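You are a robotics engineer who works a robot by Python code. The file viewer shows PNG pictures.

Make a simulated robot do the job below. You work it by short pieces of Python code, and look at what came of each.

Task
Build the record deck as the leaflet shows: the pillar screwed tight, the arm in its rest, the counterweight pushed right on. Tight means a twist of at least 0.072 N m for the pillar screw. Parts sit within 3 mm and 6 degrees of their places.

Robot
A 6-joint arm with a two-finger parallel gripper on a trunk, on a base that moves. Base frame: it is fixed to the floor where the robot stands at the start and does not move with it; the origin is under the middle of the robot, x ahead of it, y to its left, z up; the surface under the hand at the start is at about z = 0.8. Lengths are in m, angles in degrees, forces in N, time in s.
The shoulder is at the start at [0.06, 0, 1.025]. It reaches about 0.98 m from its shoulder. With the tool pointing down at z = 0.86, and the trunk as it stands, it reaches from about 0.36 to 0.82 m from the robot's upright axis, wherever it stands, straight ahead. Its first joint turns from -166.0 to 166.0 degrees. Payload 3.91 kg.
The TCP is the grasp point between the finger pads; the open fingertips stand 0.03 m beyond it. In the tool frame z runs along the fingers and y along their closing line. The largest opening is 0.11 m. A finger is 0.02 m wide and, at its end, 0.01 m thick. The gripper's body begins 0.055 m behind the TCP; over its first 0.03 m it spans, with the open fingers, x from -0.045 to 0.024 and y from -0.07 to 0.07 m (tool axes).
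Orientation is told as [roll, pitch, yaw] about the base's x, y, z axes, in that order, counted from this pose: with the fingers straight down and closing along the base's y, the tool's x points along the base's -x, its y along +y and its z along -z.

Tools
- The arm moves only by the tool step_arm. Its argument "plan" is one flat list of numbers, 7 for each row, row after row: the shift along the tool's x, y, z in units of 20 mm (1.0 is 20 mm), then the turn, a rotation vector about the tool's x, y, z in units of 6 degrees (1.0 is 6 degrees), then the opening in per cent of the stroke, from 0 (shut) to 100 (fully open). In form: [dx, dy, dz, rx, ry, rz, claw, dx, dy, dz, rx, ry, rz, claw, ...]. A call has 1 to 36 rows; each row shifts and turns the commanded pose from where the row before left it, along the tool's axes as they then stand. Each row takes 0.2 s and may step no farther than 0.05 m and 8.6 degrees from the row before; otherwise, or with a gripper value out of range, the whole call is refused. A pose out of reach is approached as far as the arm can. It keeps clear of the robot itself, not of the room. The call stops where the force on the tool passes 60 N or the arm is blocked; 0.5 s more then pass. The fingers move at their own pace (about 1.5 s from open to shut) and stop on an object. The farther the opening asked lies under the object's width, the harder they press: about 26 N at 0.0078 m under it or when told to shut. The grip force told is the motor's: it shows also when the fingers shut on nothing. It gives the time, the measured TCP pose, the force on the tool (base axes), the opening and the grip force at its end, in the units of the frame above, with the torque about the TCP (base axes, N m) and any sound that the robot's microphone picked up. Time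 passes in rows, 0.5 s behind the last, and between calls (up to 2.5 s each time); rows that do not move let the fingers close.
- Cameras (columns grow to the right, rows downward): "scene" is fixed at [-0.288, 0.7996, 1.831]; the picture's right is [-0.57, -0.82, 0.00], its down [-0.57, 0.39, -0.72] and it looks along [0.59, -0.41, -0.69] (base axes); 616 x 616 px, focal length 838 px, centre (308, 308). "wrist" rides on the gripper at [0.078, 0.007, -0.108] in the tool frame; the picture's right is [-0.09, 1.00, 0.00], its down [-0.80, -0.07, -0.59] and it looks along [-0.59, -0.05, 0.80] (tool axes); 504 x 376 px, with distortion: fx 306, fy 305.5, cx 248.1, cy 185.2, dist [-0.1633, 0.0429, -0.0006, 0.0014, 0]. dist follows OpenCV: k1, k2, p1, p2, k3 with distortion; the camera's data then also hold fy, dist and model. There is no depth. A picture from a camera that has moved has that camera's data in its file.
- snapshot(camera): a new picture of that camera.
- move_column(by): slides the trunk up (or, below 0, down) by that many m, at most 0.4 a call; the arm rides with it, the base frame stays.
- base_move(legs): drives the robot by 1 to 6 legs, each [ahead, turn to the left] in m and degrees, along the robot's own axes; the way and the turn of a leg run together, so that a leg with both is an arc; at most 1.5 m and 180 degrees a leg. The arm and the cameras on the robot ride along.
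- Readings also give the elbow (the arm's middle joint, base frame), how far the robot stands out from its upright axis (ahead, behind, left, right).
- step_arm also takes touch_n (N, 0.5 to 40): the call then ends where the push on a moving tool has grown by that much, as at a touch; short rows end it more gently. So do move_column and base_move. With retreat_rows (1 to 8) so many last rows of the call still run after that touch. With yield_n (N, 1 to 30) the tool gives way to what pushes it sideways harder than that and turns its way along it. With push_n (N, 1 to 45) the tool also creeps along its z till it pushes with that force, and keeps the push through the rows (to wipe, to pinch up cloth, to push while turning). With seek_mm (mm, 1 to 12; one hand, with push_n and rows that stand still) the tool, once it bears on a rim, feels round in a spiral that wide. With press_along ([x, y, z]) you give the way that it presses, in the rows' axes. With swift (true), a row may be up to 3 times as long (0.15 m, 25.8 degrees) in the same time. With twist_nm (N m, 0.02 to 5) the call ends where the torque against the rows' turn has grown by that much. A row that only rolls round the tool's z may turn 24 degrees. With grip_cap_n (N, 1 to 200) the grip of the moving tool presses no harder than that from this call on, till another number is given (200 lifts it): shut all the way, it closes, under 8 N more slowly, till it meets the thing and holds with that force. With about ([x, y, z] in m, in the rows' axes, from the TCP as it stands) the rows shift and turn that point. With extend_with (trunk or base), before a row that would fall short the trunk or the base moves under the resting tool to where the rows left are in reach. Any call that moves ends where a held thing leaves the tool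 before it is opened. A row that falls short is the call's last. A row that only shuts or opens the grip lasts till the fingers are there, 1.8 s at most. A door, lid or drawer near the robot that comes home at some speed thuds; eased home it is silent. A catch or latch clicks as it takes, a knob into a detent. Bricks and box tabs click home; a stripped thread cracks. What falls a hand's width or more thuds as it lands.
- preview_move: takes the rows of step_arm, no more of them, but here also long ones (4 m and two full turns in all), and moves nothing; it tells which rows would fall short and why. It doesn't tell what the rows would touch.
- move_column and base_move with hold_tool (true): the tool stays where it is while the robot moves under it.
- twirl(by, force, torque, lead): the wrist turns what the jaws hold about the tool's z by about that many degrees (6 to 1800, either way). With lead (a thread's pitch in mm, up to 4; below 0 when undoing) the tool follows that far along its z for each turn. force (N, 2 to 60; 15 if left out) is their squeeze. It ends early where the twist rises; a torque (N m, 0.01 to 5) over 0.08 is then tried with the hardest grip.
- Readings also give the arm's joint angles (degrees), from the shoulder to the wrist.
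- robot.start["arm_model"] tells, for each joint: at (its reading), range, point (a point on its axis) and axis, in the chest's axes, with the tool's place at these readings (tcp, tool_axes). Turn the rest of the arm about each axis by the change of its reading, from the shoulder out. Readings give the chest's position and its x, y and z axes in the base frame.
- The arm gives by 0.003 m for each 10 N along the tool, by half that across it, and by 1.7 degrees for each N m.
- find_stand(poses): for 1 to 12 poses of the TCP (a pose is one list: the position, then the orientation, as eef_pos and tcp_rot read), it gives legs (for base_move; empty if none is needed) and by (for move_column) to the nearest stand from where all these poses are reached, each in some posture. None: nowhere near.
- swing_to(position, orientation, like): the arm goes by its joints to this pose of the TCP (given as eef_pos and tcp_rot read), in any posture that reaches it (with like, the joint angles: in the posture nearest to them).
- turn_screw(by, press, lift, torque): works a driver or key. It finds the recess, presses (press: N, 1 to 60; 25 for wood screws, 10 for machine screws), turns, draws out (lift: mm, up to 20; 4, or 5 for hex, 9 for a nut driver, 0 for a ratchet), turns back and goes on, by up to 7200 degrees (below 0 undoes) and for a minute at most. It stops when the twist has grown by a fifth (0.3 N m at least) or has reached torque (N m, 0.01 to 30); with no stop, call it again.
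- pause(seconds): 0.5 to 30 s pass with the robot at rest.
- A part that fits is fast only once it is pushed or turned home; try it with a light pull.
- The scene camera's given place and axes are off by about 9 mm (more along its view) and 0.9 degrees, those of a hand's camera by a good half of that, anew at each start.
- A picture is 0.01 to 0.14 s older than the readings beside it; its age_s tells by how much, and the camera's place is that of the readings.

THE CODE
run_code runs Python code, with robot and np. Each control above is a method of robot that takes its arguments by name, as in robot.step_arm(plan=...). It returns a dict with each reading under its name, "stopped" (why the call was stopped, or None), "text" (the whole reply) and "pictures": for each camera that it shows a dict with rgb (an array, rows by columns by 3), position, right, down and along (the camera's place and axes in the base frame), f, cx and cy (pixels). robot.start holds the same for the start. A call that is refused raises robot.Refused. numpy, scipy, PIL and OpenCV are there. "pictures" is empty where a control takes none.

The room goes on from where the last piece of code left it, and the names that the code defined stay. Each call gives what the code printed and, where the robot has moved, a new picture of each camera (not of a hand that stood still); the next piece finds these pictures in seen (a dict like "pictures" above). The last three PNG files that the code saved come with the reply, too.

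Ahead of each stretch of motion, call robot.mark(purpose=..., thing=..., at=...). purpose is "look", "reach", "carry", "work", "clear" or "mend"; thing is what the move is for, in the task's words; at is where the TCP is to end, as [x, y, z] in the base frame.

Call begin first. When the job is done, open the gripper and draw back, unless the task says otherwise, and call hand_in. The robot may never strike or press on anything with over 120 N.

Request:
begin()

```text
The code runs in /workdir/runs/start0.
time_s: 0.0
eef_pos: [0.4393, -0.0197, 1.1263]
tcp_rot: [0.0, 0.0, -0.1]
wrist_force: [0.3, 0.1, -1.1]
ft_torque: [0.02, -0.02, 0.0]
finger_gap: 0.11
grip_force: 0.0
joint angles: [2.9, -2.6, 0.0, 113.2, 0.0, 69.4, -2.9]
elbow: [0.0809, -0.0044, 1.4267]
trunk travel left (down, up): [-0.45, 0.16]
robot x, y, heading: [0.0003, 0.0059, -0.2]
stands out: [0.484, 0.26, 0.263, 0.263]
chest position: [-0.0001, 0.0004, 1.0243]
chest axes: [[1.0, 0.0, -0.0001], [0.0, 1.0, 0.0], [0.0001, 0.0, 1.0]]
at 0 s; pictures: scene, wrist
```

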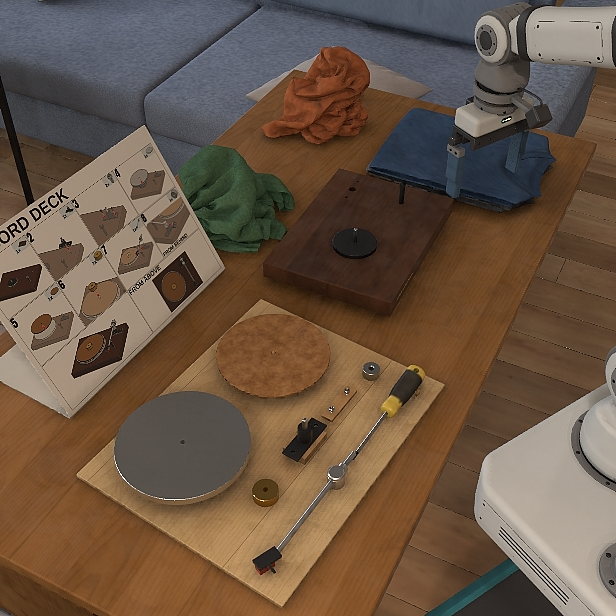

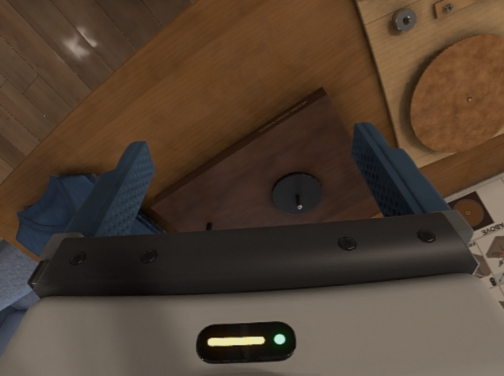

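```python
import cv2, json
from PIL import Image
s=robot.start
for k,v in s.items():
    if k!='pictures': print(k, v)
for c,p in s['pictures'].items():
    print(c,{k:v for k,v in p.items() if k!='rgb'})
def crop(rgb,box,scale,name):
    im=Image.fromarray(rgb).crop(box)
    im=im.resize((int(im.width*scale),int(im.height*scale)),Image.LANCZOS)
    im.save(name); return im
sc=s['pictures']['scene']['rgb']
crop(sc,(0,110,240,430),4,'a.png')
crop(sc,(60,280,460,616),3,'b.png')
crop(sc,(240,140,480,330),5,'c.png')
```

```text
stopped None
text time_s: 0.0
eef_pos: [0.4393, -0.0197, 1.1263]
tcp_rot: [0.0, 0.0, -0.1]
wrist_force: [0.3, 0.1, -1.1]
ft_torque: [0.02, -0.02, 0.0]
finger_gap: 0.11
grip_force: 0.0
joint angles: [2.9, -2.6, 0.0, 113.2, 0.0, 69.4, -2.9]
elbow: [0.0809, -0.0044, 1.4267]
trunk travel left (down, up): [-0.45, 0.16]
robot x, y, heading: [0.0003, 0.0059, -0.2]
stands out: [0.484, 0.26, 0.263, 0.263]
chest position: [-0.0001, 0.0004, 1.0243]
chest axes: [[1.0, 0.0, -0.0001], [0.0, 1.0, 0.0], [0.0001, 0.0, 1.0]]
time_s 0.0
eef_pos [0.4393, -0.0197, 1.1263]
tcp_rot [0.0, 0.0, -0.1]
wrist_force [0.3, 0.1, -1.1]
ft_torque [0.02, -0.02, 0.0]
finger_gap 0.11
grip_force 0.0
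joint angles [2.9, -2.6, 0.0, 113.2, 0.0, 69.4, -2.9]
elbow [0.0809, -0.0044, 1.4267]
trunk travel left (down, up) [-0.45, 0.16]
robot x, y, heading [0.0003, 0.0059, -0.2]
stands out [0.484, 0.26, 0.263, 0.263]
chest position [-0.0001, 0.0004, 1.0243]
chest axes [[1.0, 0.0, -0.0001], [0.0, 1.0, 0.0], [0.0001, 0.0, 1.0]]
arm_model {'at': [2.89, -2.58, 0.0, 113.19, 0.0, 69.39, -2.89], 'range': [[-164.0, 164.0], [-84.0, 118.0], [0.0, 0.0], [2.0, 147.0], [-164.0, 164.0], [-115.0, 115.0], [-172.0, 172.0]], 'point': [[0.06, 0.0, -0.1598], [0.0599, 0.0, 0.0002], [0.0545, 0.0002, 0.12], [0.0797, -0.001, 0.4015], [0.2036, -0.0073, 0.3952], [0.4388, -0.0191, 0.3066], [0.4388, -0.0191, 0.2366]], 'axis': [[0.0001, 0.0, -1.0], [0.0504, 0.9987, 0.0], [0.0, 0.0, 0.0], [0.0504, 0.9987, 0.0], [0.9348, -0.0471, -0.352], [0.0504, 0.9987, 0.0], [0.0001, 0.0, -1.0]], 'slides': [False, False, False, False, False, False, False], 'tcp': [0.4389, -0.0191, 0.1016], 'tool_axes': [[-1.0, 0.0, -0.0001], [0.0, 1.0, 0.0], [0.0001, 0.0, -1.0]]}
scene {'position': array([-0.288 ,  0.7996,  1.831 ]), 'right': array([-0.5693, -0.8221,  0.    ]), 'down': array([-0.5684,  0.3936, -0.7225]), 'along': array([ 0.594 , -0.4113, -0.6914]), 'f': 837.7, 'cx': 308.0, 'cy': 308.0, 'age_s': 0.072}
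wrist {'position': array([ 0.3614, -0.0113,  1.2336]), 'right': array([ 8.92e-02,  9.96e-01, -2.00e-04]), 'down': array([ 0.8015, -0.0716,  0.5937]), 'along': array([ 0.5913, -0.0531, -0.8047]), 'f': 306.0, 'cx': 248.1, 'cy': 185.2, 'fy': 305.5, 'dist': array([-0.1633,  0.0429, -0.0006,  0.0014,  0.    ]), 'model': 'radial', 'age_s': 0.084}
at 0 s; pictures: a.png, b.png, c.png
```

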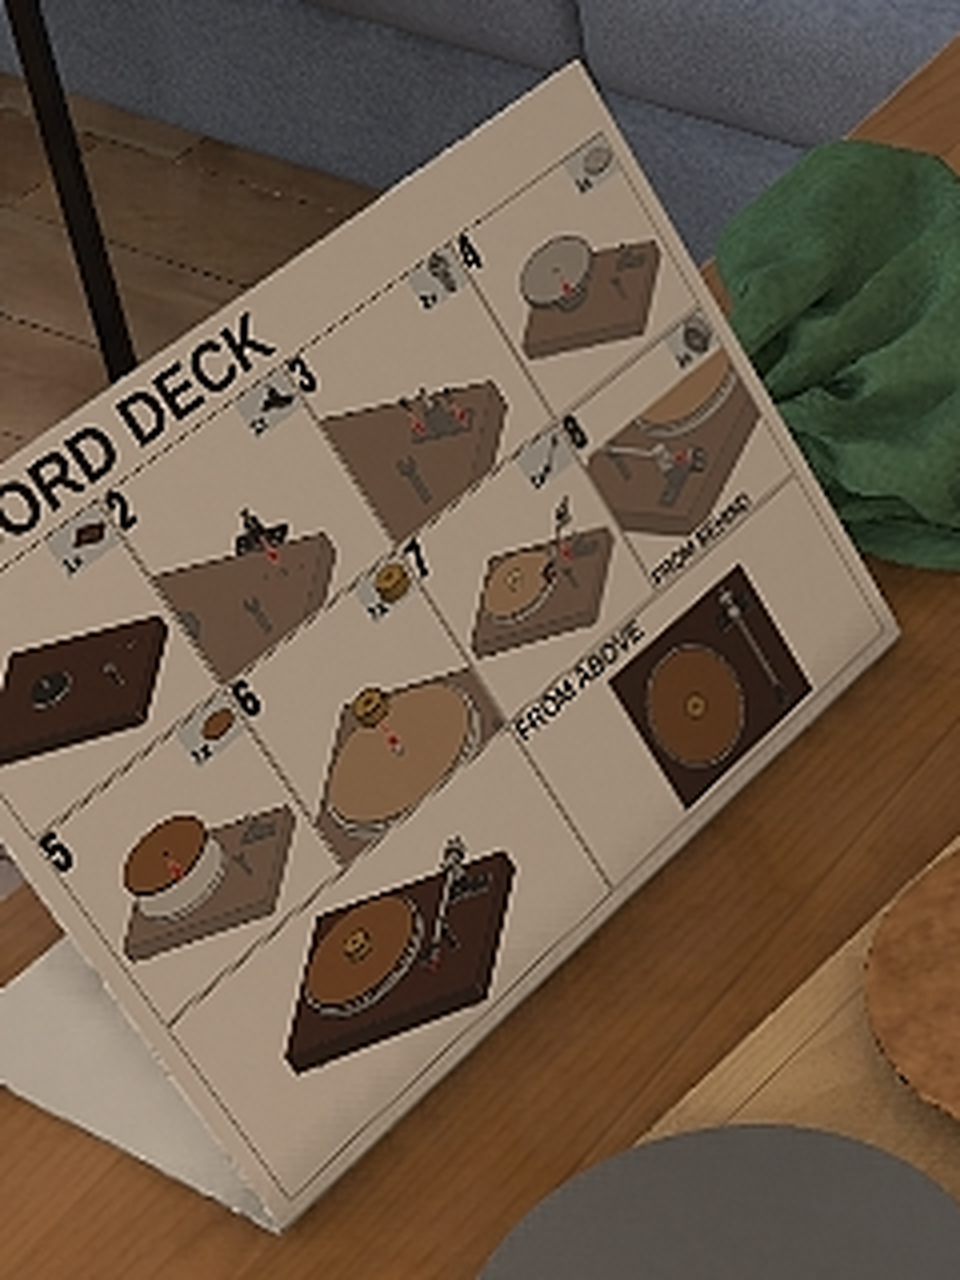

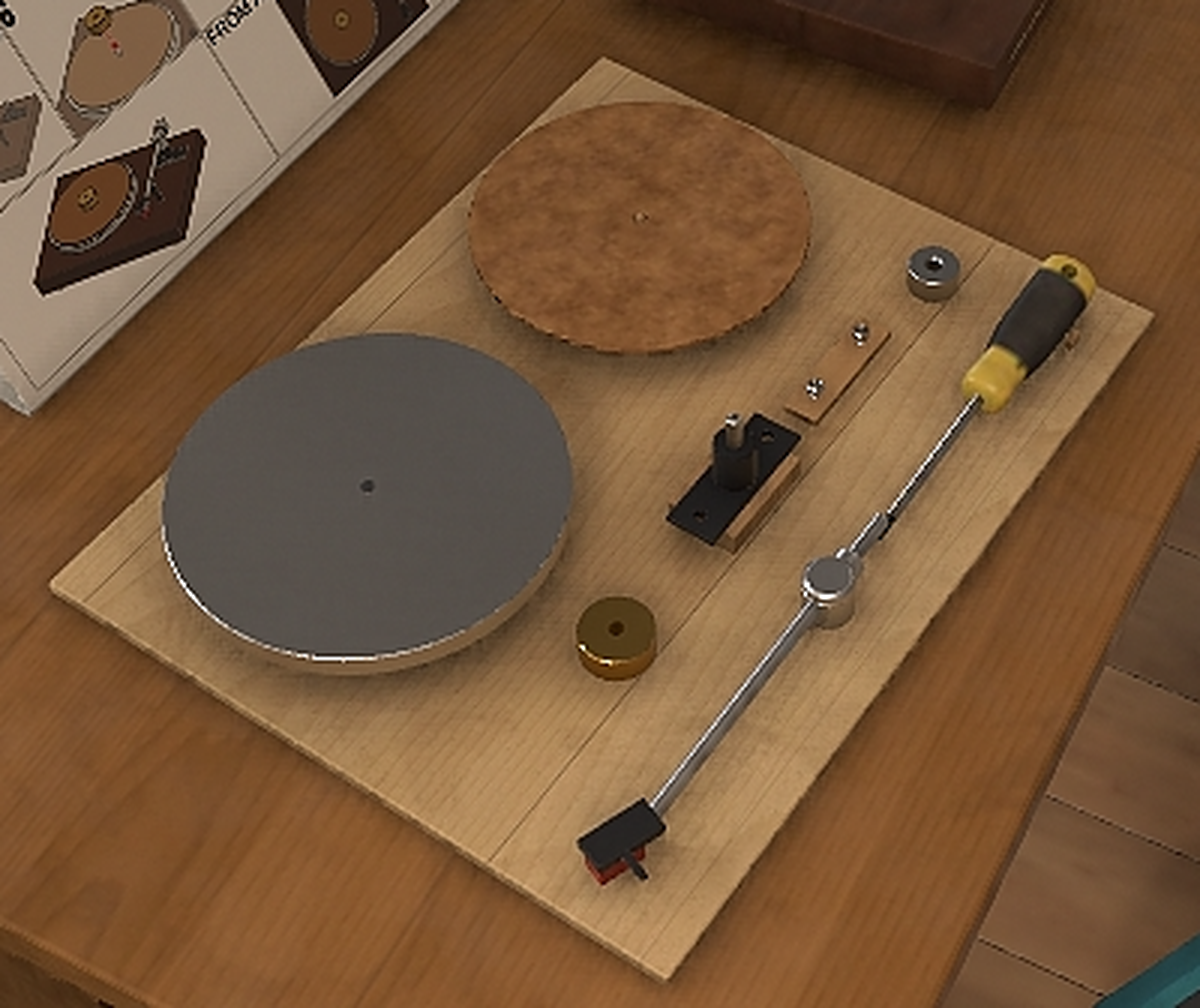

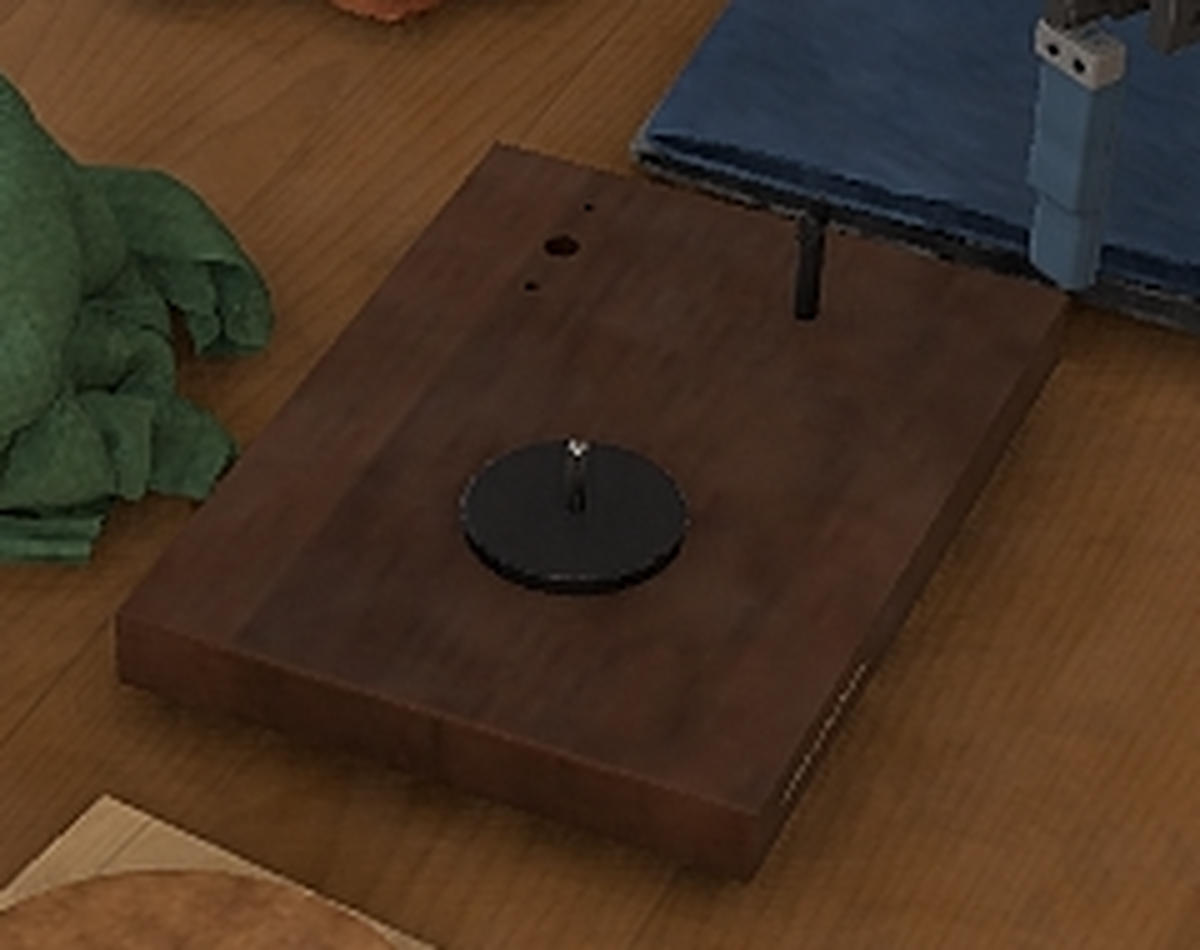

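```python
ims=[robot.snapshot(camera='scene')['pictures']['scene']['rgb'].astype(float) for i in range(6)]
print([np.abs(ims[0]-i).mean() for i in ims])
avg=np.mean(ims,0).astype(np.uint8)
SC0=dict(s['pictures']['scene']); SC0['rgb']=avg
# leaflet corners
src=np.float32([[144.5,125],[225,268],[70,418],[-25,262]])
# use known lines
def ray(p,u,v):
    if 'dist' in p:
        K=np.array([[p['f'],0,p['cx']],[0,p['fy'],p['cy']],[0,0,1]])
        x,y=cv2.undistortPointsIter(np.array([[[u,v]]],float),K,np.array(p['dist']),None,None,(3,50,1e-9))[0,0]
    else:
        x=(u-p['cx'])/p['f']; y=(v-p['cy'])/p['f']
    d=np.array(p['along'])+x*np.array(p['right'])+y*np.array(p['down'])
    return np.array(p['position']),d/np.linalg.norm(d)
def onz(p,u,v,z):
    o,d=ray(p,u,v); return o+d*(z-o[2])/d[2]
def proj(p,X):
    X=np.atleast_2d(X)-np.array(p['position'])
    x=X@np.array(p['right']);y=X@np.array(p['down']);z=X@np.array(p['along'])
    x=x/z;y=y/z
    if 'dist' in p:
        k1,k2,p1,p2,k3=p['dist'];r2=x*x+y*y
        rad=1+k1*r2+k2*r2*r2+k3*r2**3
        x,y=x*rad+2*p1*x*y+p2*(r2+2*x*x), y*rad+p1*(r2+2*y*y)+2*p2*x*y
    return np.stack([p['f']*x+p['cx'],p.get('fy',p['f'])*y+p['cy']],1)
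for n,(u,v,z) in dict(lf1=(225,268,.8),lf2=(70,418,.8),tr1=(261,299,.806),tr2=(444,385,.806),tr3=(282,605,.806),tr4=(77,475,.806),platter=(182.5,442,.83),mat=(273.5,352.5,.82),puck=(265.5,489.5,.825),pillar=(305,441,.82),s1=(331.5,409,.82),s2=(347,391,.82),cw=(371.5,368,.82),hub=(336.5,472,.83),head=(267,558,.83),handle=(414,372,.82),tip=(355,458,.82),pl1=(263.5,263,.84),pl2=(392,302,.84),pl3=(454,198,.84),pl4=(339.5,168.5,.84),spindle=(355.3,242,.85),hole=(352.4,189,.84),rest=(401.4,203.5,.84)).items():
    print(n,onz(SC0,u,v,z).round(3))
dst=np.float32([[1200,0],[1200,900],[0,900],[0,0]])
src=np.float32([[144.5,125],[225,268],[70,418],[-36,268]])
H=cv2.getPerspectiveTransform(src,dst)
Image.fromarray(cv2.warpPerspective(avg,H,(1200,900),flags=cv2.INTER_LANCZOS4)).save('a.png')
crop(s['pictures']['wrist']['rgb'],(0,0,504,376),2.5,'b.png')
```

```text
[np.float64(0.0), np.float64(0.7991993801652892), np.float64(0.7966905253837072), np.float64(0.7963101562939225), np.float64(0.7964761834485861), np.float64(0.7976743900039355)]
lf1 [0.775 0.252 0.8  ]
lf2 [0.605 0.634 0.8  ]
tr1 [0.66  0.246 0.806]
tr2 [0.32  0.112 0.806]
tr3 [0.156 0.533 0.806]
tr4 [0.494 0.669 0.806]
platter [0.442 0.52  0.83 ]
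mat [0.526 0.306 0.82 ]
puck [0.305 0.462 0.825]
pillar [0.346 0.366 0.82 ]
s1 [0.374 0.297 0.82 ]
s2 [0.389 0.256 0.82 ]
cw [0.406 0.194 0.82 ]
hub [0.269 0.364 0.83 ]
head [0.211 0.52  0.83 ]
handle [0.36  0.142 0.82 ]
tip [0.279 0.323 0.82 ]
pl1 [0.706 0.209 0.84 ]
pl2 [0.493 0.083 0.84 ]
pl3 [ 0.658 -0.208  0.84 ]
pl4 [ 0.87  -0.082  0.84 ]
spindle [0.65  0.044 0.85 ]
hole [ 0.797 -0.06   0.84 ]
rest [ 0.703 -0.11   0.84 ]
at 0 s; pictures: a.png, b.png
```

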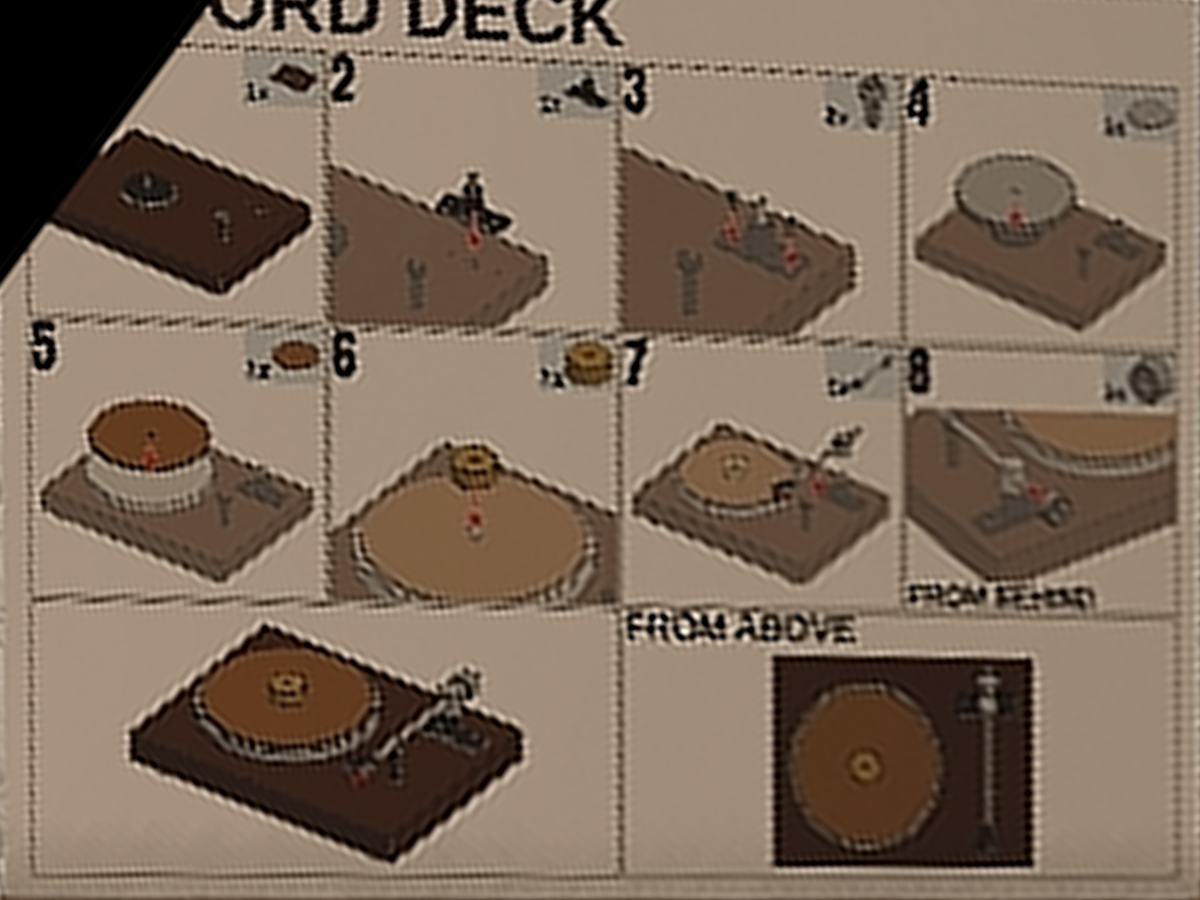

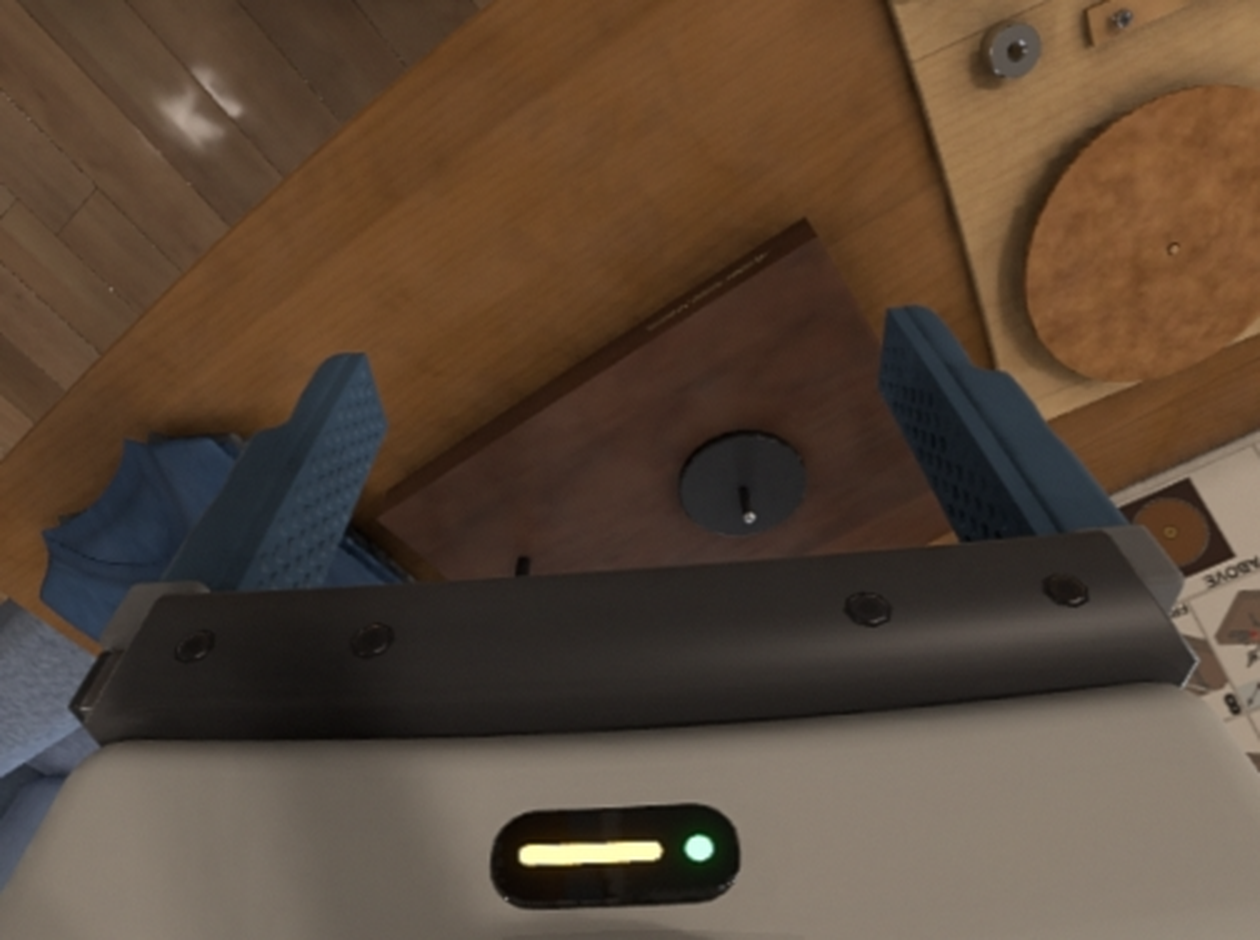

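```python
W0=s['pictures']['wrist']
def tri(obs):
    A=np.zeros((3,3));b=np.zeros(3);rs=[]
    for p,u,v in obs:
        o,d=ray(p,u,v);M=np.eye(3)-np.outer(d,d);A+=M;b+=M@o;rs.append((o,d))
    X=np.linalg.solve(A,b)
    return X.round(4),[round(float(np.linalg.norm(np.cross(X-o,d))),4) for o,d in rs]
def w(u,v): return ((u+.5)/2.5-.5,(v+.5)/2.5-.5)
print('mat',tri([(SC0,273.3,352),(W0,*w(1174,248))]))
print('spindle top',tri([(SC0,355,229),(W0,*w(749,517))]))
print('spindle bot',tri([(SC0,355,241.5),(W0,*w(743,487))]))
print('cw',tri([(SC0,371,367.5),(W0,*w(1017,50))]))
print('screw',tri([(SC0,346.5,390.5),(W0,*w(1123,18))]))
print('plinth corner',tri([(SC0,391.6,302),(W0,*w(817,236))]))
print('plinth corner bot',tri([(SC0,389.3,315.5),(W0,*w(806,219))]))
print('plinth corner3',tri([(SC0,453,198),(W0,*w(378,520))]))
print('tray corner',tri([(SC0,261,299),(W0,*w(1020,428))]))
print('rest bot',tri([(SC0,401,203),(W0,*w(523,559))]))
crop(avg,(430,0,616,210),5,'a.png')
crop(avg,(270,350,440,500),7,'b.png')
crop(avg,(90,370,300,600),5,'c.png')
```

```text
mat (array([0.5306, 0.3053, 0.82  ]), [0.0032, 0.0032])
spindle top (array([0.6643, 0.0389, 0.8755]), [0.006, 0.006])
spindle bot (array([0.6635, 0.0386, 0.8465]), [0.0063, 0.0063])
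cw (array([0.4184, 0.1888, 0.8104]), [0.0042, 0.0042])
screw (array([0.4043, 0.2485, 0.8054]), [0.0036, 0.0036])
plinth corner (array([0.5053, 0.0792, 0.834 ]), [0.006, 0.006])
plinth corner bot (array([0.5072, 0.0801, 0.8001]), [0.0061, 0.0061])
plinth corner3 (array([ 0.6696, -0.2067,  0.8426]), [0.0097, 0.0097])
tray corner (array([0.6686, 0.2425, 0.8014]), [0.0035, 0.0035])
rest bot (array([ 0.7138, -0.1124,  0.8431]), [0.0084, 0.0084])
at 0 s; pictures: a.png, b.png, c.png
```

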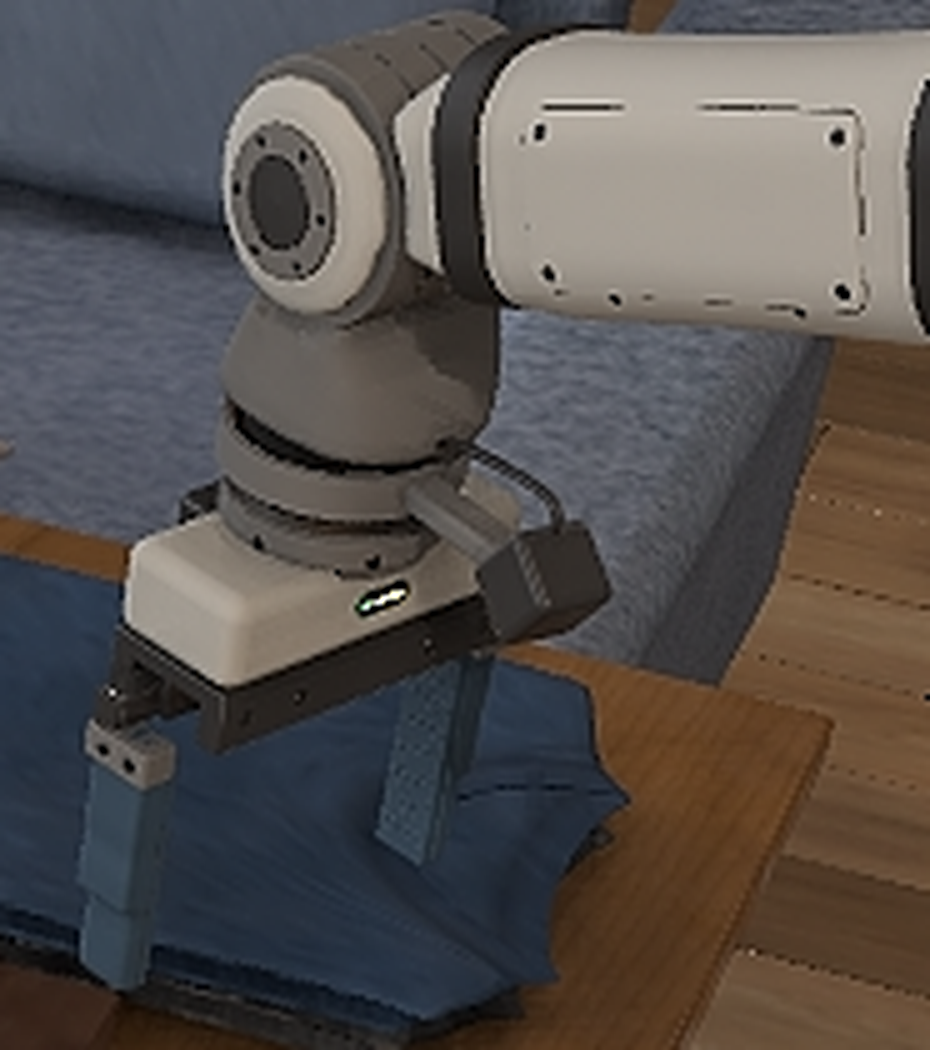

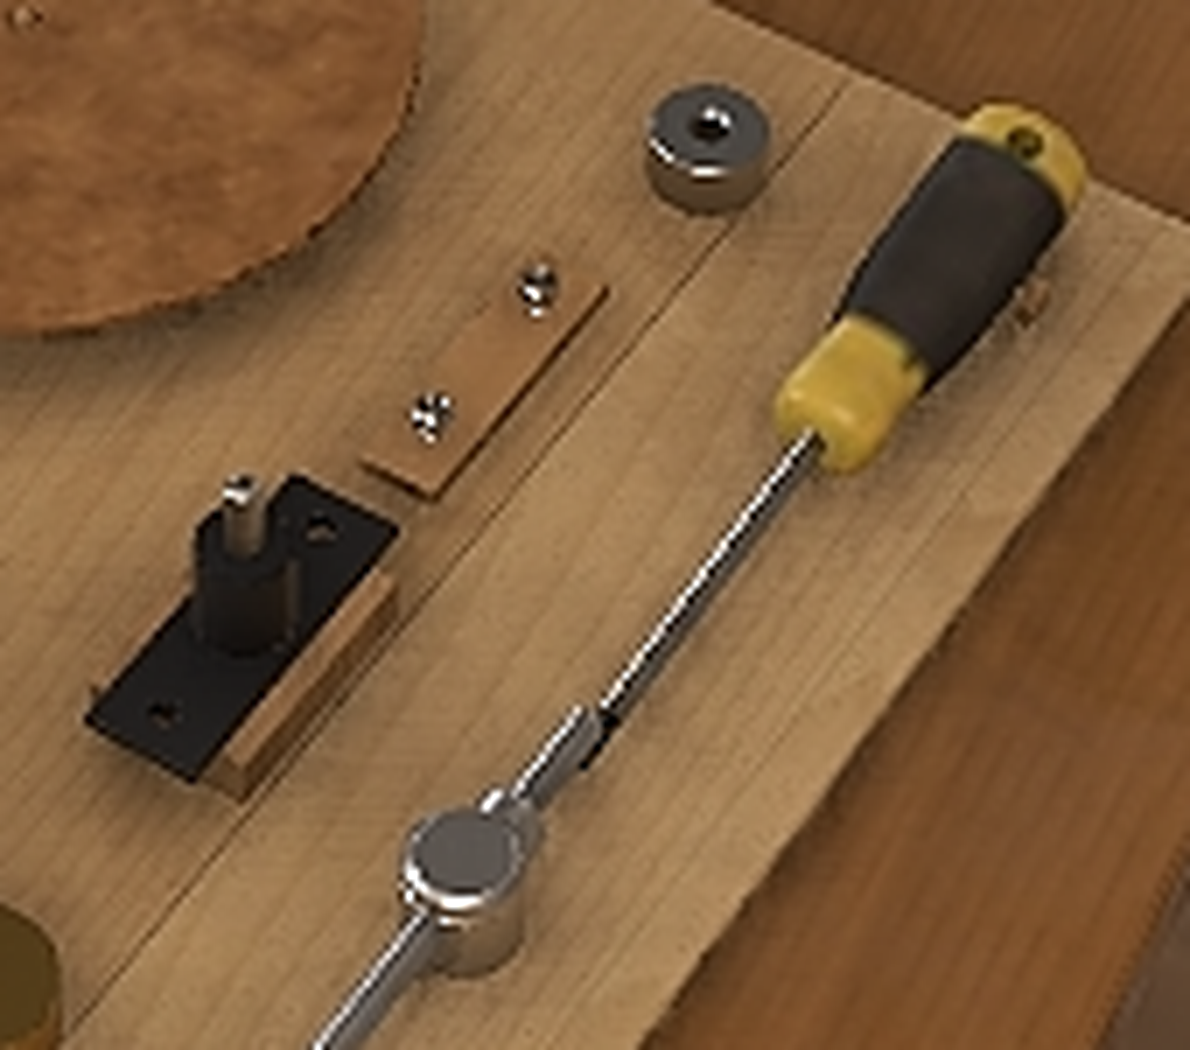

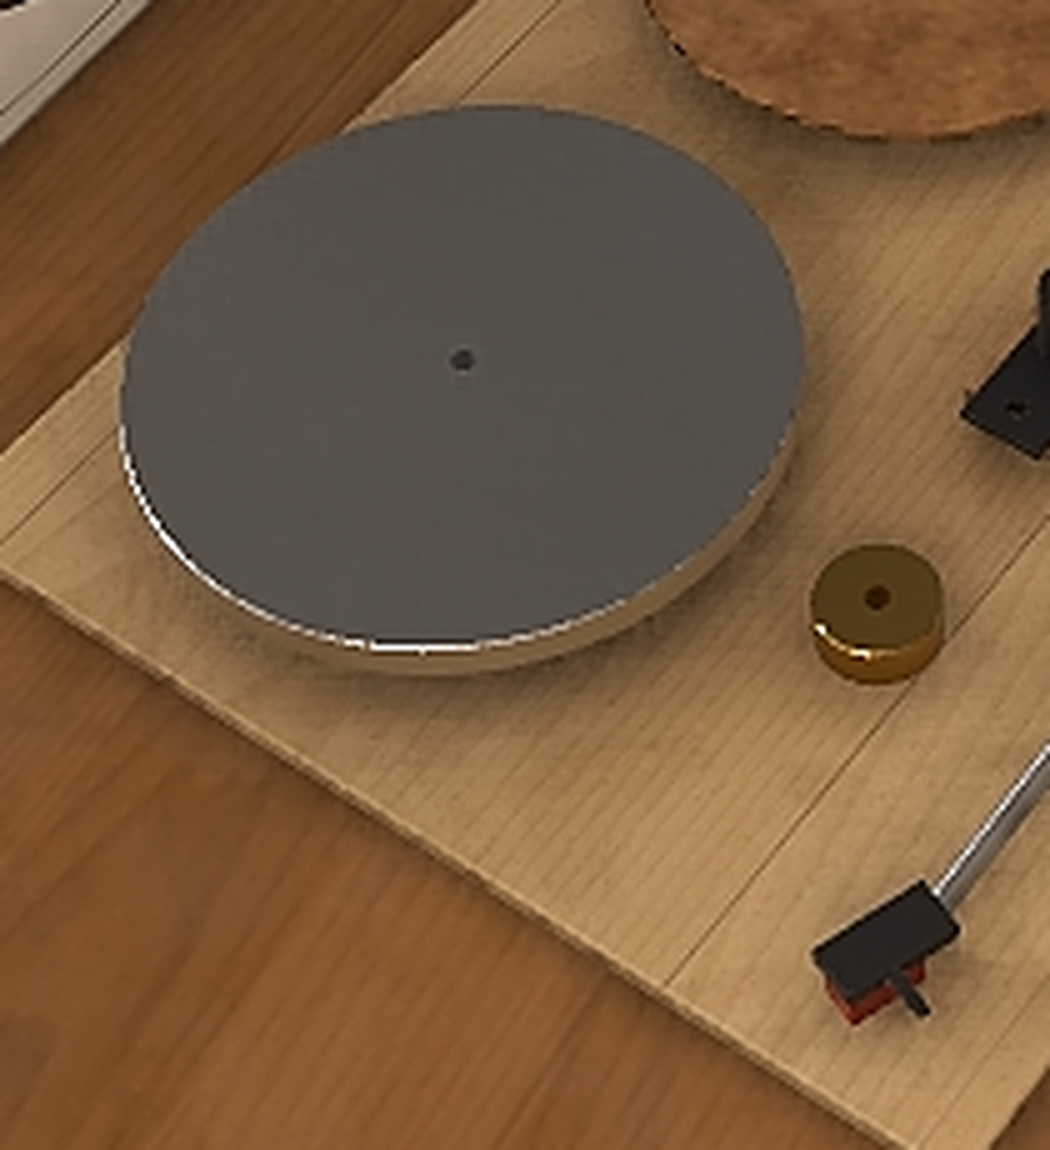

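```python
from scipy.spatial.transform import Rotation as Rot
R0=np.diag([-1.,1,-1])
def RPY(r,p,y): return Rot.from_euler('xyz',[r,p,y],degrees=True).as_matrix()@R0
def toRPY(R): return Rot.from_matrix(R@R0.T).as_euler('xyz',degrees=True)
e=[onz(SC0,u,v,.8) for u,v in [(596,144),(500,348),(375,615)]]
print(np.round(e,3)); d=e[0]-e[2]; d/=np.linalg.norm(d); n=np.array([-d[1],d[0],0]); print(np.degrees(np.arctan2(n[1],n[0])), n@e[0])
for u,v in [(483,460),(475,520),(560,615),(605,385)]:
    print([onz(SC0,u,v,z).round(3) for z in (.80,.86)])
print(robot.find_stand(poses=[[0.82,-0.09,1.04,0,0,30],[0.82,-0.09,0.88,0,0,30],[0.35,0.365,0.86,0,0,21]]))
crop(avg,(360,330,616,616),4,'a.png')
print(np.random.get_state is None)
import inspect; print([m for m in dir(robot) if not m.startswith('_')])
```

```text
[[ 0.667 -0.646  0.8  ]
 [ 0.332 -0.025  0.8  ]
 [ 0.079  0.441  0.8  ]]
28.44067175626463 0.2791768627087251
[array([0.178, 0.158, 0.8  ]), array([0.151, 0.196, 0.86 ])]
[array([0.109, 0.239, 0.8  ]), array([0.086, 0.271, 0.86 ])]
[array([-0.057,  0.245,  0.8  ]), array([-0.07 ,  0.277,  0.86 ])]
[array([ 0.174, -0.107,  0.8  ]), array([ 0.148, -0.055,  0.86 ])]
{'stopped': None, 'text': 'legs: [[0.0, -26.6], [0.1677, 0.0], [0.0, 26.6]]\nby: 0.1', 'legs': [[0.0, -26.6], [0.1677, 0.0], [0.0, 26.6]], 'by': 0.1, 'pictures': {}}
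False
['Refused', 'start']
at 0 s; pictures: scene, wrist, a.png
```

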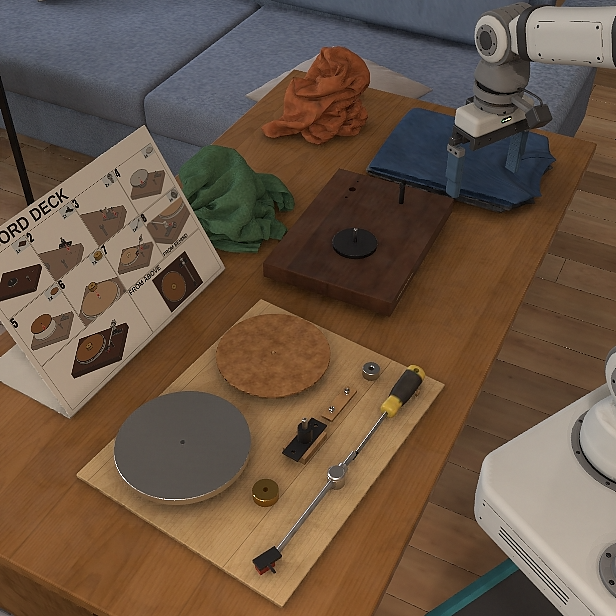

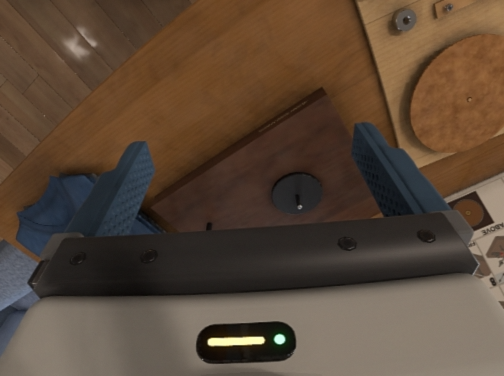

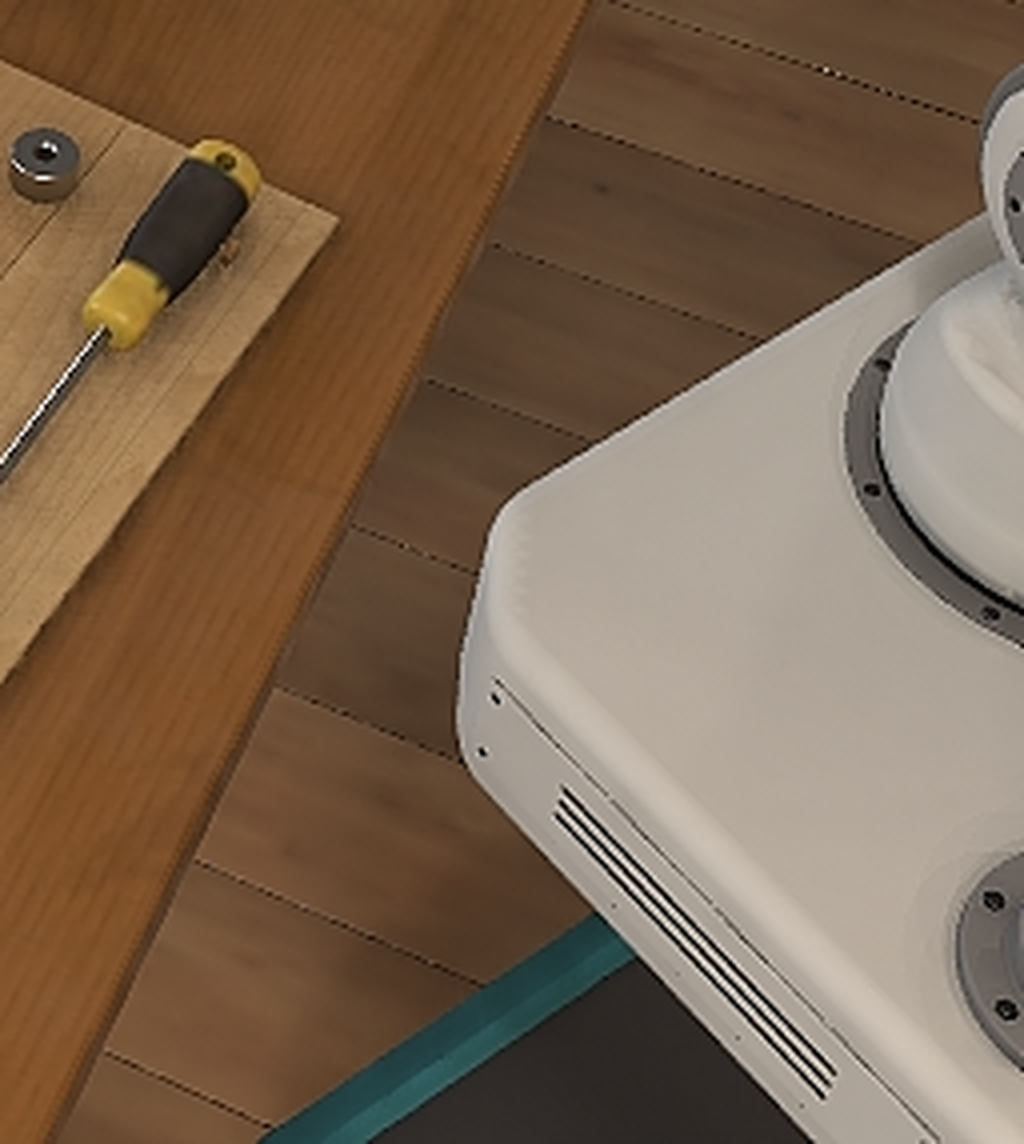

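```python
Rt=RPY(*s['tcp_rot']); Pt=np.array(s['eef_pos'])
def totool(p,P,R):
    q=dict(p); q['position']=R.T@(np.array(p['position'])-P)
    for k in('right','down','along'): q[k]=R.T@np.array(p[k])
    return q
WT=totool(W0,Pt,Rt); print({k:np.round(WT[k],4) for k in('position','right','down','along')})
def onplane(p,u,v,ax,val):
    o,d=ray(p,u,v); return (o+d*(val-o[ax])/d[ax]).round(4)
for n,(u,v) in dict(r1=(160,597),r2=(1108,533),r3=(88,712),r4=(1192,665),r5=(105,742),r6=(1165,682),h1=(0,890),h2=(1259,800)).items():
    print(n,onplane(WT,*w(u,v),0,0.024))
for n,(u,v) in dict(f1=(366,355),f2=(387,425),f3=(889,310),f4=(879,380),f1o=(333,355),f3o=(922,307)).items():
    print(n,onplane(WT,*w(u,v),2,0.03))
W0avg=np.mean([robot.snapshot(camera='wrist')['pictures']['wrist']['rgb'].astype(float) for i in range(4)],0).astype(np.uint8)
crop(W0avg,(100,125,180,205),10,'a.png'); crop(W0avg,(330,110,410,190),10,'b.png')
# scene: project tool box
im=Image.fromarray(avg).crop((430,0,616,210)).resize((930,1050),Image.LANCZOS); a=np.array(im)
for x in(-.045,.024):
  for y in(-.07,.07):
    for z in(-.055,-.085):
        u,v=proj(SC0,Pt+Rt@np.array([x,y,z]))[0]; cv2.circle(a,(int((u+.5-430)*5),int((v+.5)*5)),4,(255,0,0),-1)
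for x in(-.01,.01):
  for y in(-.065,-.055,.055,.065):
        u,v=proj(SC0,Pt+Rt@np.array([x,y,.03]))[0]; cv2.circle(a,(int((u+.5-430)*5),int((v+.5)*5)),3,(0,255,0),-1)
Image.fromarray(a).save('c.png')
```

```text
{'position': array([ 0.0779,  0.0083, -0.1073]), 'right': array([-8.750e-02,  9.962e-01,  2.000e-04]), 'down': array([-0.8016, -0.0702, -0.5937]), 'along': array([-0.5914, -0.0521,  0.8047])}
r1 [ 0.024  -0.0476 -0.0527]
r2 [ 0.024   0.0541 -0.0521]
r3 [ 0.024  -0.048  -0.0682]
r4 [ 0.024   0.0533 -0.0694]
r5 [ 0.024  -0.0442 -0.0715]
r6 [ 0.024   0.0499 -0.0708]
h1 [ 0.024  -0.0464 -0.0855]
h2 [ 0.024   0.0514 -0.0822]
f1 [ 0.0094 -0.0506  0.03  ]
f2 [-0.008  -0.0507  0.03  ]
f3 [0.0102 0.0557 0.03  ]
f4 [-0.0059  0.0553  0.03  ]
f1o [ 0.0101 -0.0576  0.03  ]
f3o [0.0104 0.0624 0.03  ]
at 0 s; pictures: a.png, b.png, c.png
```

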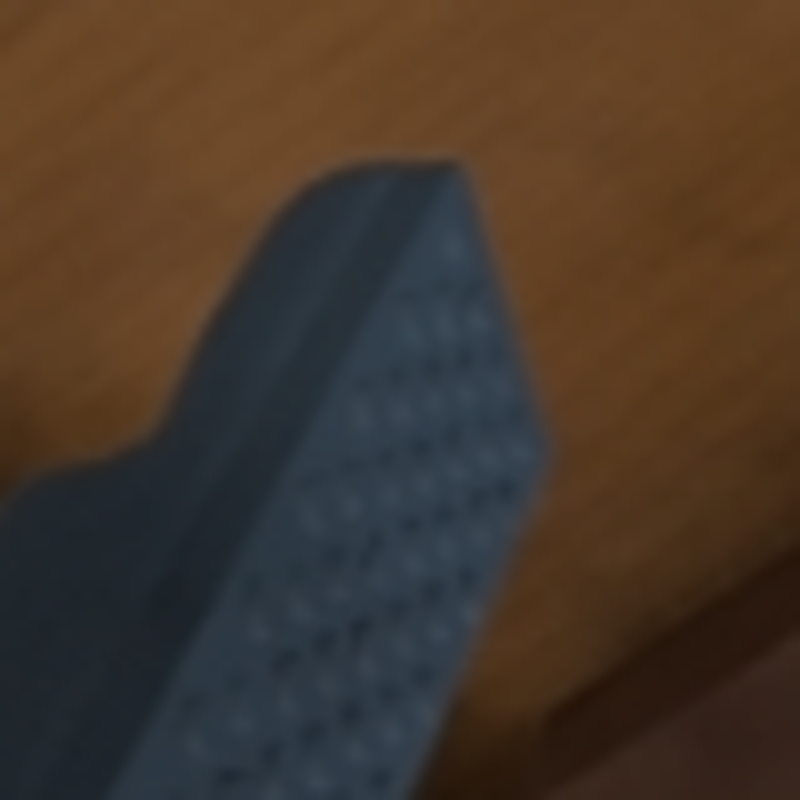

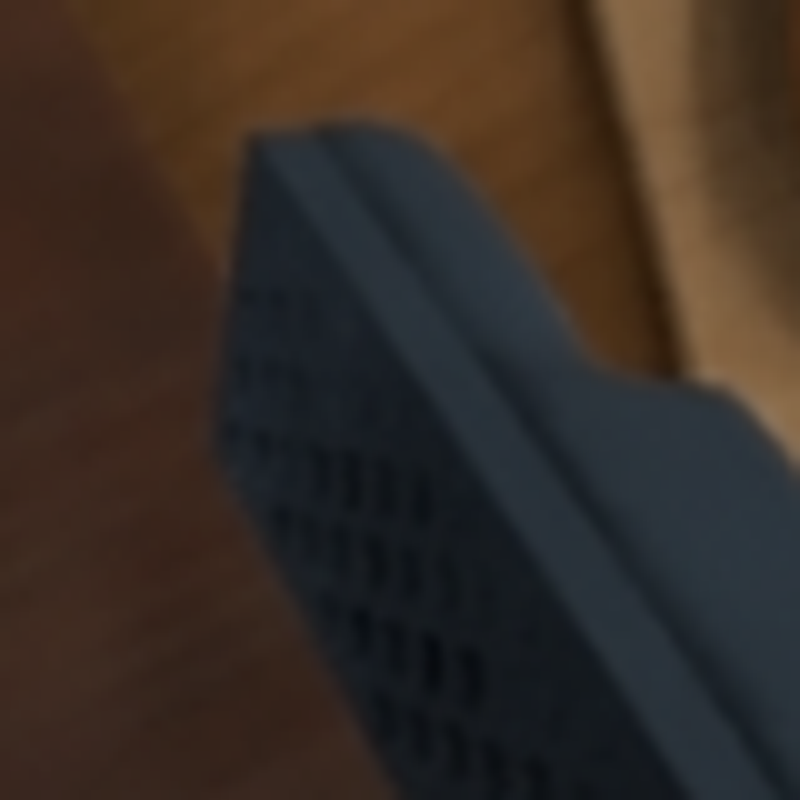

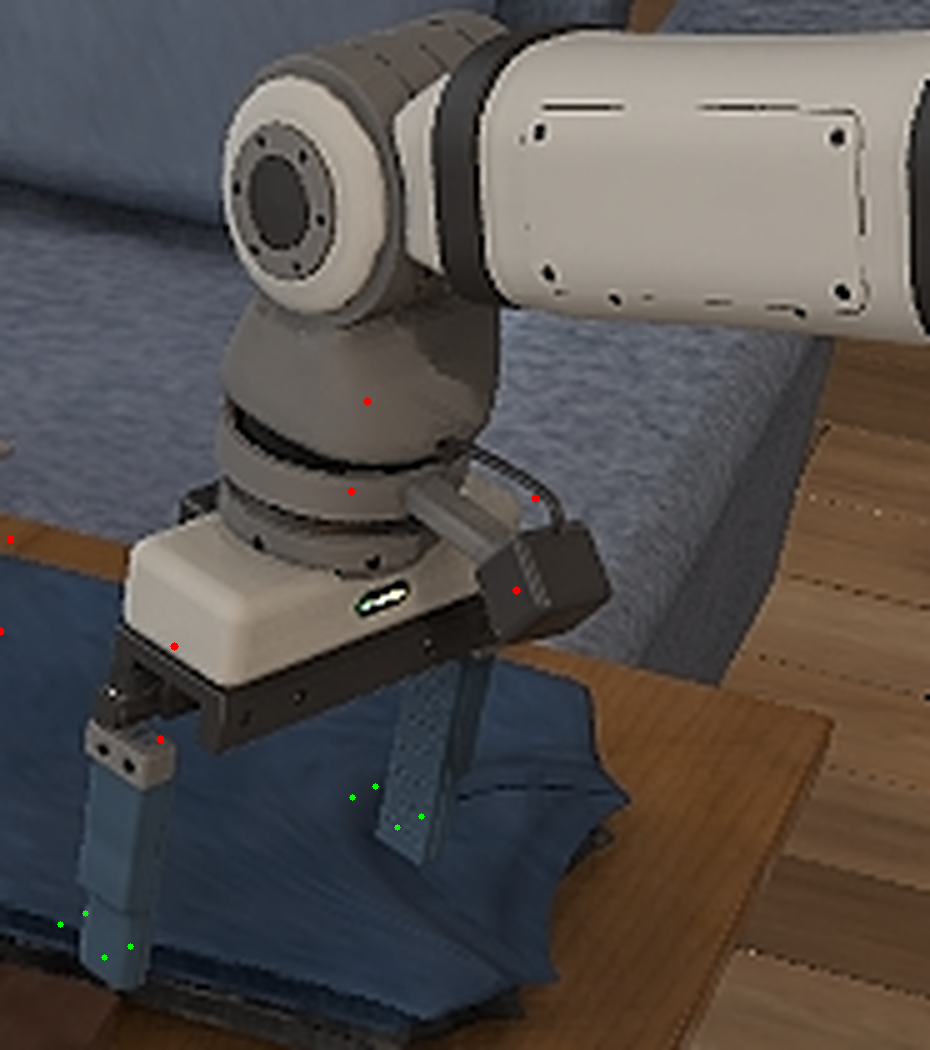

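```python
from scipy.spatial.transform import Slerp
from scipy.optimize import least_squares
AM=s['arm_model']; JI=[0,1,3,4,5,6]
def fk(q):
    R=np.eye(3);t=np.zeros(3);pts=[]
    for i in range(7):
        a=np.array(AM['axis'][i]);p=np.array(AM['point'][i])
        pts.append(R@p+t)
        if np.linalg.norm(a)<.5: continue
        Ri=Rot.from_rotvec(a/np.linalg.norm(a)*np.radians(q[i]-AM['at'][i])).as_matrix()
        t=t+R@(p-Ri@p);R=R@Ri
    return R@np.array(AM['tcp'])+t,R@np.array(AM['tool_axes']).T,pts
def ik(P,R,chest,q0):
    q0=np.array(q0,float)
    def f(x):
        q=q0.copy();q[JI]=x;p,r,_=fk(q)
        return np.r_[(p+chest-P)*1000,Rot.from_matrix(r@R.T).as_rotvec()*200]
    r=least_squares(f,q0[JI]);q=q0.copy();q[JI]=r.x
    return q.round(1),round(float(np.linalg.norm(r.fun)),2)
VIEWS=[]
class St: pass
S=St(); S.P=np.array(s['eef_pos']); S.R=RPY(*s['tcp_rot']); S.claw=100; S.last=s
def addview(r,name,n=0):
    if 'wrist' in r['pictures']:
        p=dict(r['pictures']['wrist'])
    else: p=None
    if n or p is None:
        ps=[robot.snapshot(camera='wrist')['pictures']['wrist'] for i in range(max(n,1))]
        p=dict(ps[-1]); p['rgb']=np.mean([q['rgb'].astype(float) for q in ps],0).round().astype(np.uint8)
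    p.update(name=name,P=np.array(r['eef_pos']),R=RPY(*r['tcp_rot']),q=r.get('joint angles'),gap=r['finger_gap'],cP=S.P.copy(),cR=S.R.copy())
    VIEWS.append(p); return p
def brief(r):
    print('t',r['time_s'],'pos',r['eef_pos'],'rot',r['tcp_rot'],'F',r['wrist_force'],'T',r['ft_torque'],'gap',r['finger_gap'],'grip',r['grip_force'],'q',r['joint angles'],'chest',r['chest position'],'stop',r['stopped'])
    known=('time_s','eef_pos','tcp_rot','wrist_force','ft_torque','finger_gap','grip_force','joint angles','elbow','trunk travel','robot x','stands out','chest ')
    for l in r['text'].split('\n'):
        if not l.startswith(known): print('  >',l)
p=dict(W0); p['rgb']=W0avg; p.update(name='start',P=Pt,R=Rt,q=s['joint angles'],gap=.11,cP=Pt,cR=Rt); VIEWS.append(p)
robot.mark(purpose='reach',thing='pillar',at=[0.355,0.36,0.87])
r=robot.base_move(legs=[[0.042,0]]); brief(r); print(r['text']); S.last=r
S.P=np.array(r['eef_pos']); S.R=RPY(*r['tcp_rot'])
v=addview(r,'base',4); crop(v['rgb'],(0,0,504,260),2.5,'a.png')
```

```text
t 3.1 pos [0.471, -0.019, 1.1272] rot [0.0, 0.0, -0.1] F [-0.2, -0.5, -1.3] T [0.0, 0.04, 0.03] gap 0.11 grip 0.1 q [2.9, -2.6, 0.0, 113.2, 0.0, 69.4, -2.9] chest [0.0325, -0.0001, 1.0244] stop stopped in leg 1: the robot was blocked (the scanner: something stands in the base's way); the commanded pose is now the measured one
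  > stops so far: 1
  > stopped in leg 1: the robot was blocked (the scanner: something stands in the base's way); the commanded pose is now the measured one
time_s: 3.1
eef_pos: [0.471, -0.019, 1.1272]
tcp_rot: [0.0, 0.0, -0.1]
wrist_force: [-0.2, -0.5, -1.3]
ft_torque: [0.0, 0.04, 0.03]
finger_gap: 0.11
grip_force: 0.1
joint angles: [2.9, -2.6, 0.0, 113.2, 0.0, 69.4, -2.9]
elbow: [0.1131, 0.0006, 1.4253]
trunk travel left (down, up): [-0.45, 0.16]
robot x, y, heading: [0.0284, -0.0004, -0.0]
stands out: [0.484, 0.26, 0.263, 0.263]
chest position: [0.0325, -0.0001, 1.0244]
chest axes: [[1.0, 0.0, -0.0001], [0.0, 1.0, 0.0], [0.0001, 0.0, 1.0]]
stops so far: 1
stopped in leg 1: the robot was blocked (the scanner: something stands in the base's way); the commanded pose is now the measured one
at 3 s; pictures: scene, wrist, a.png
```

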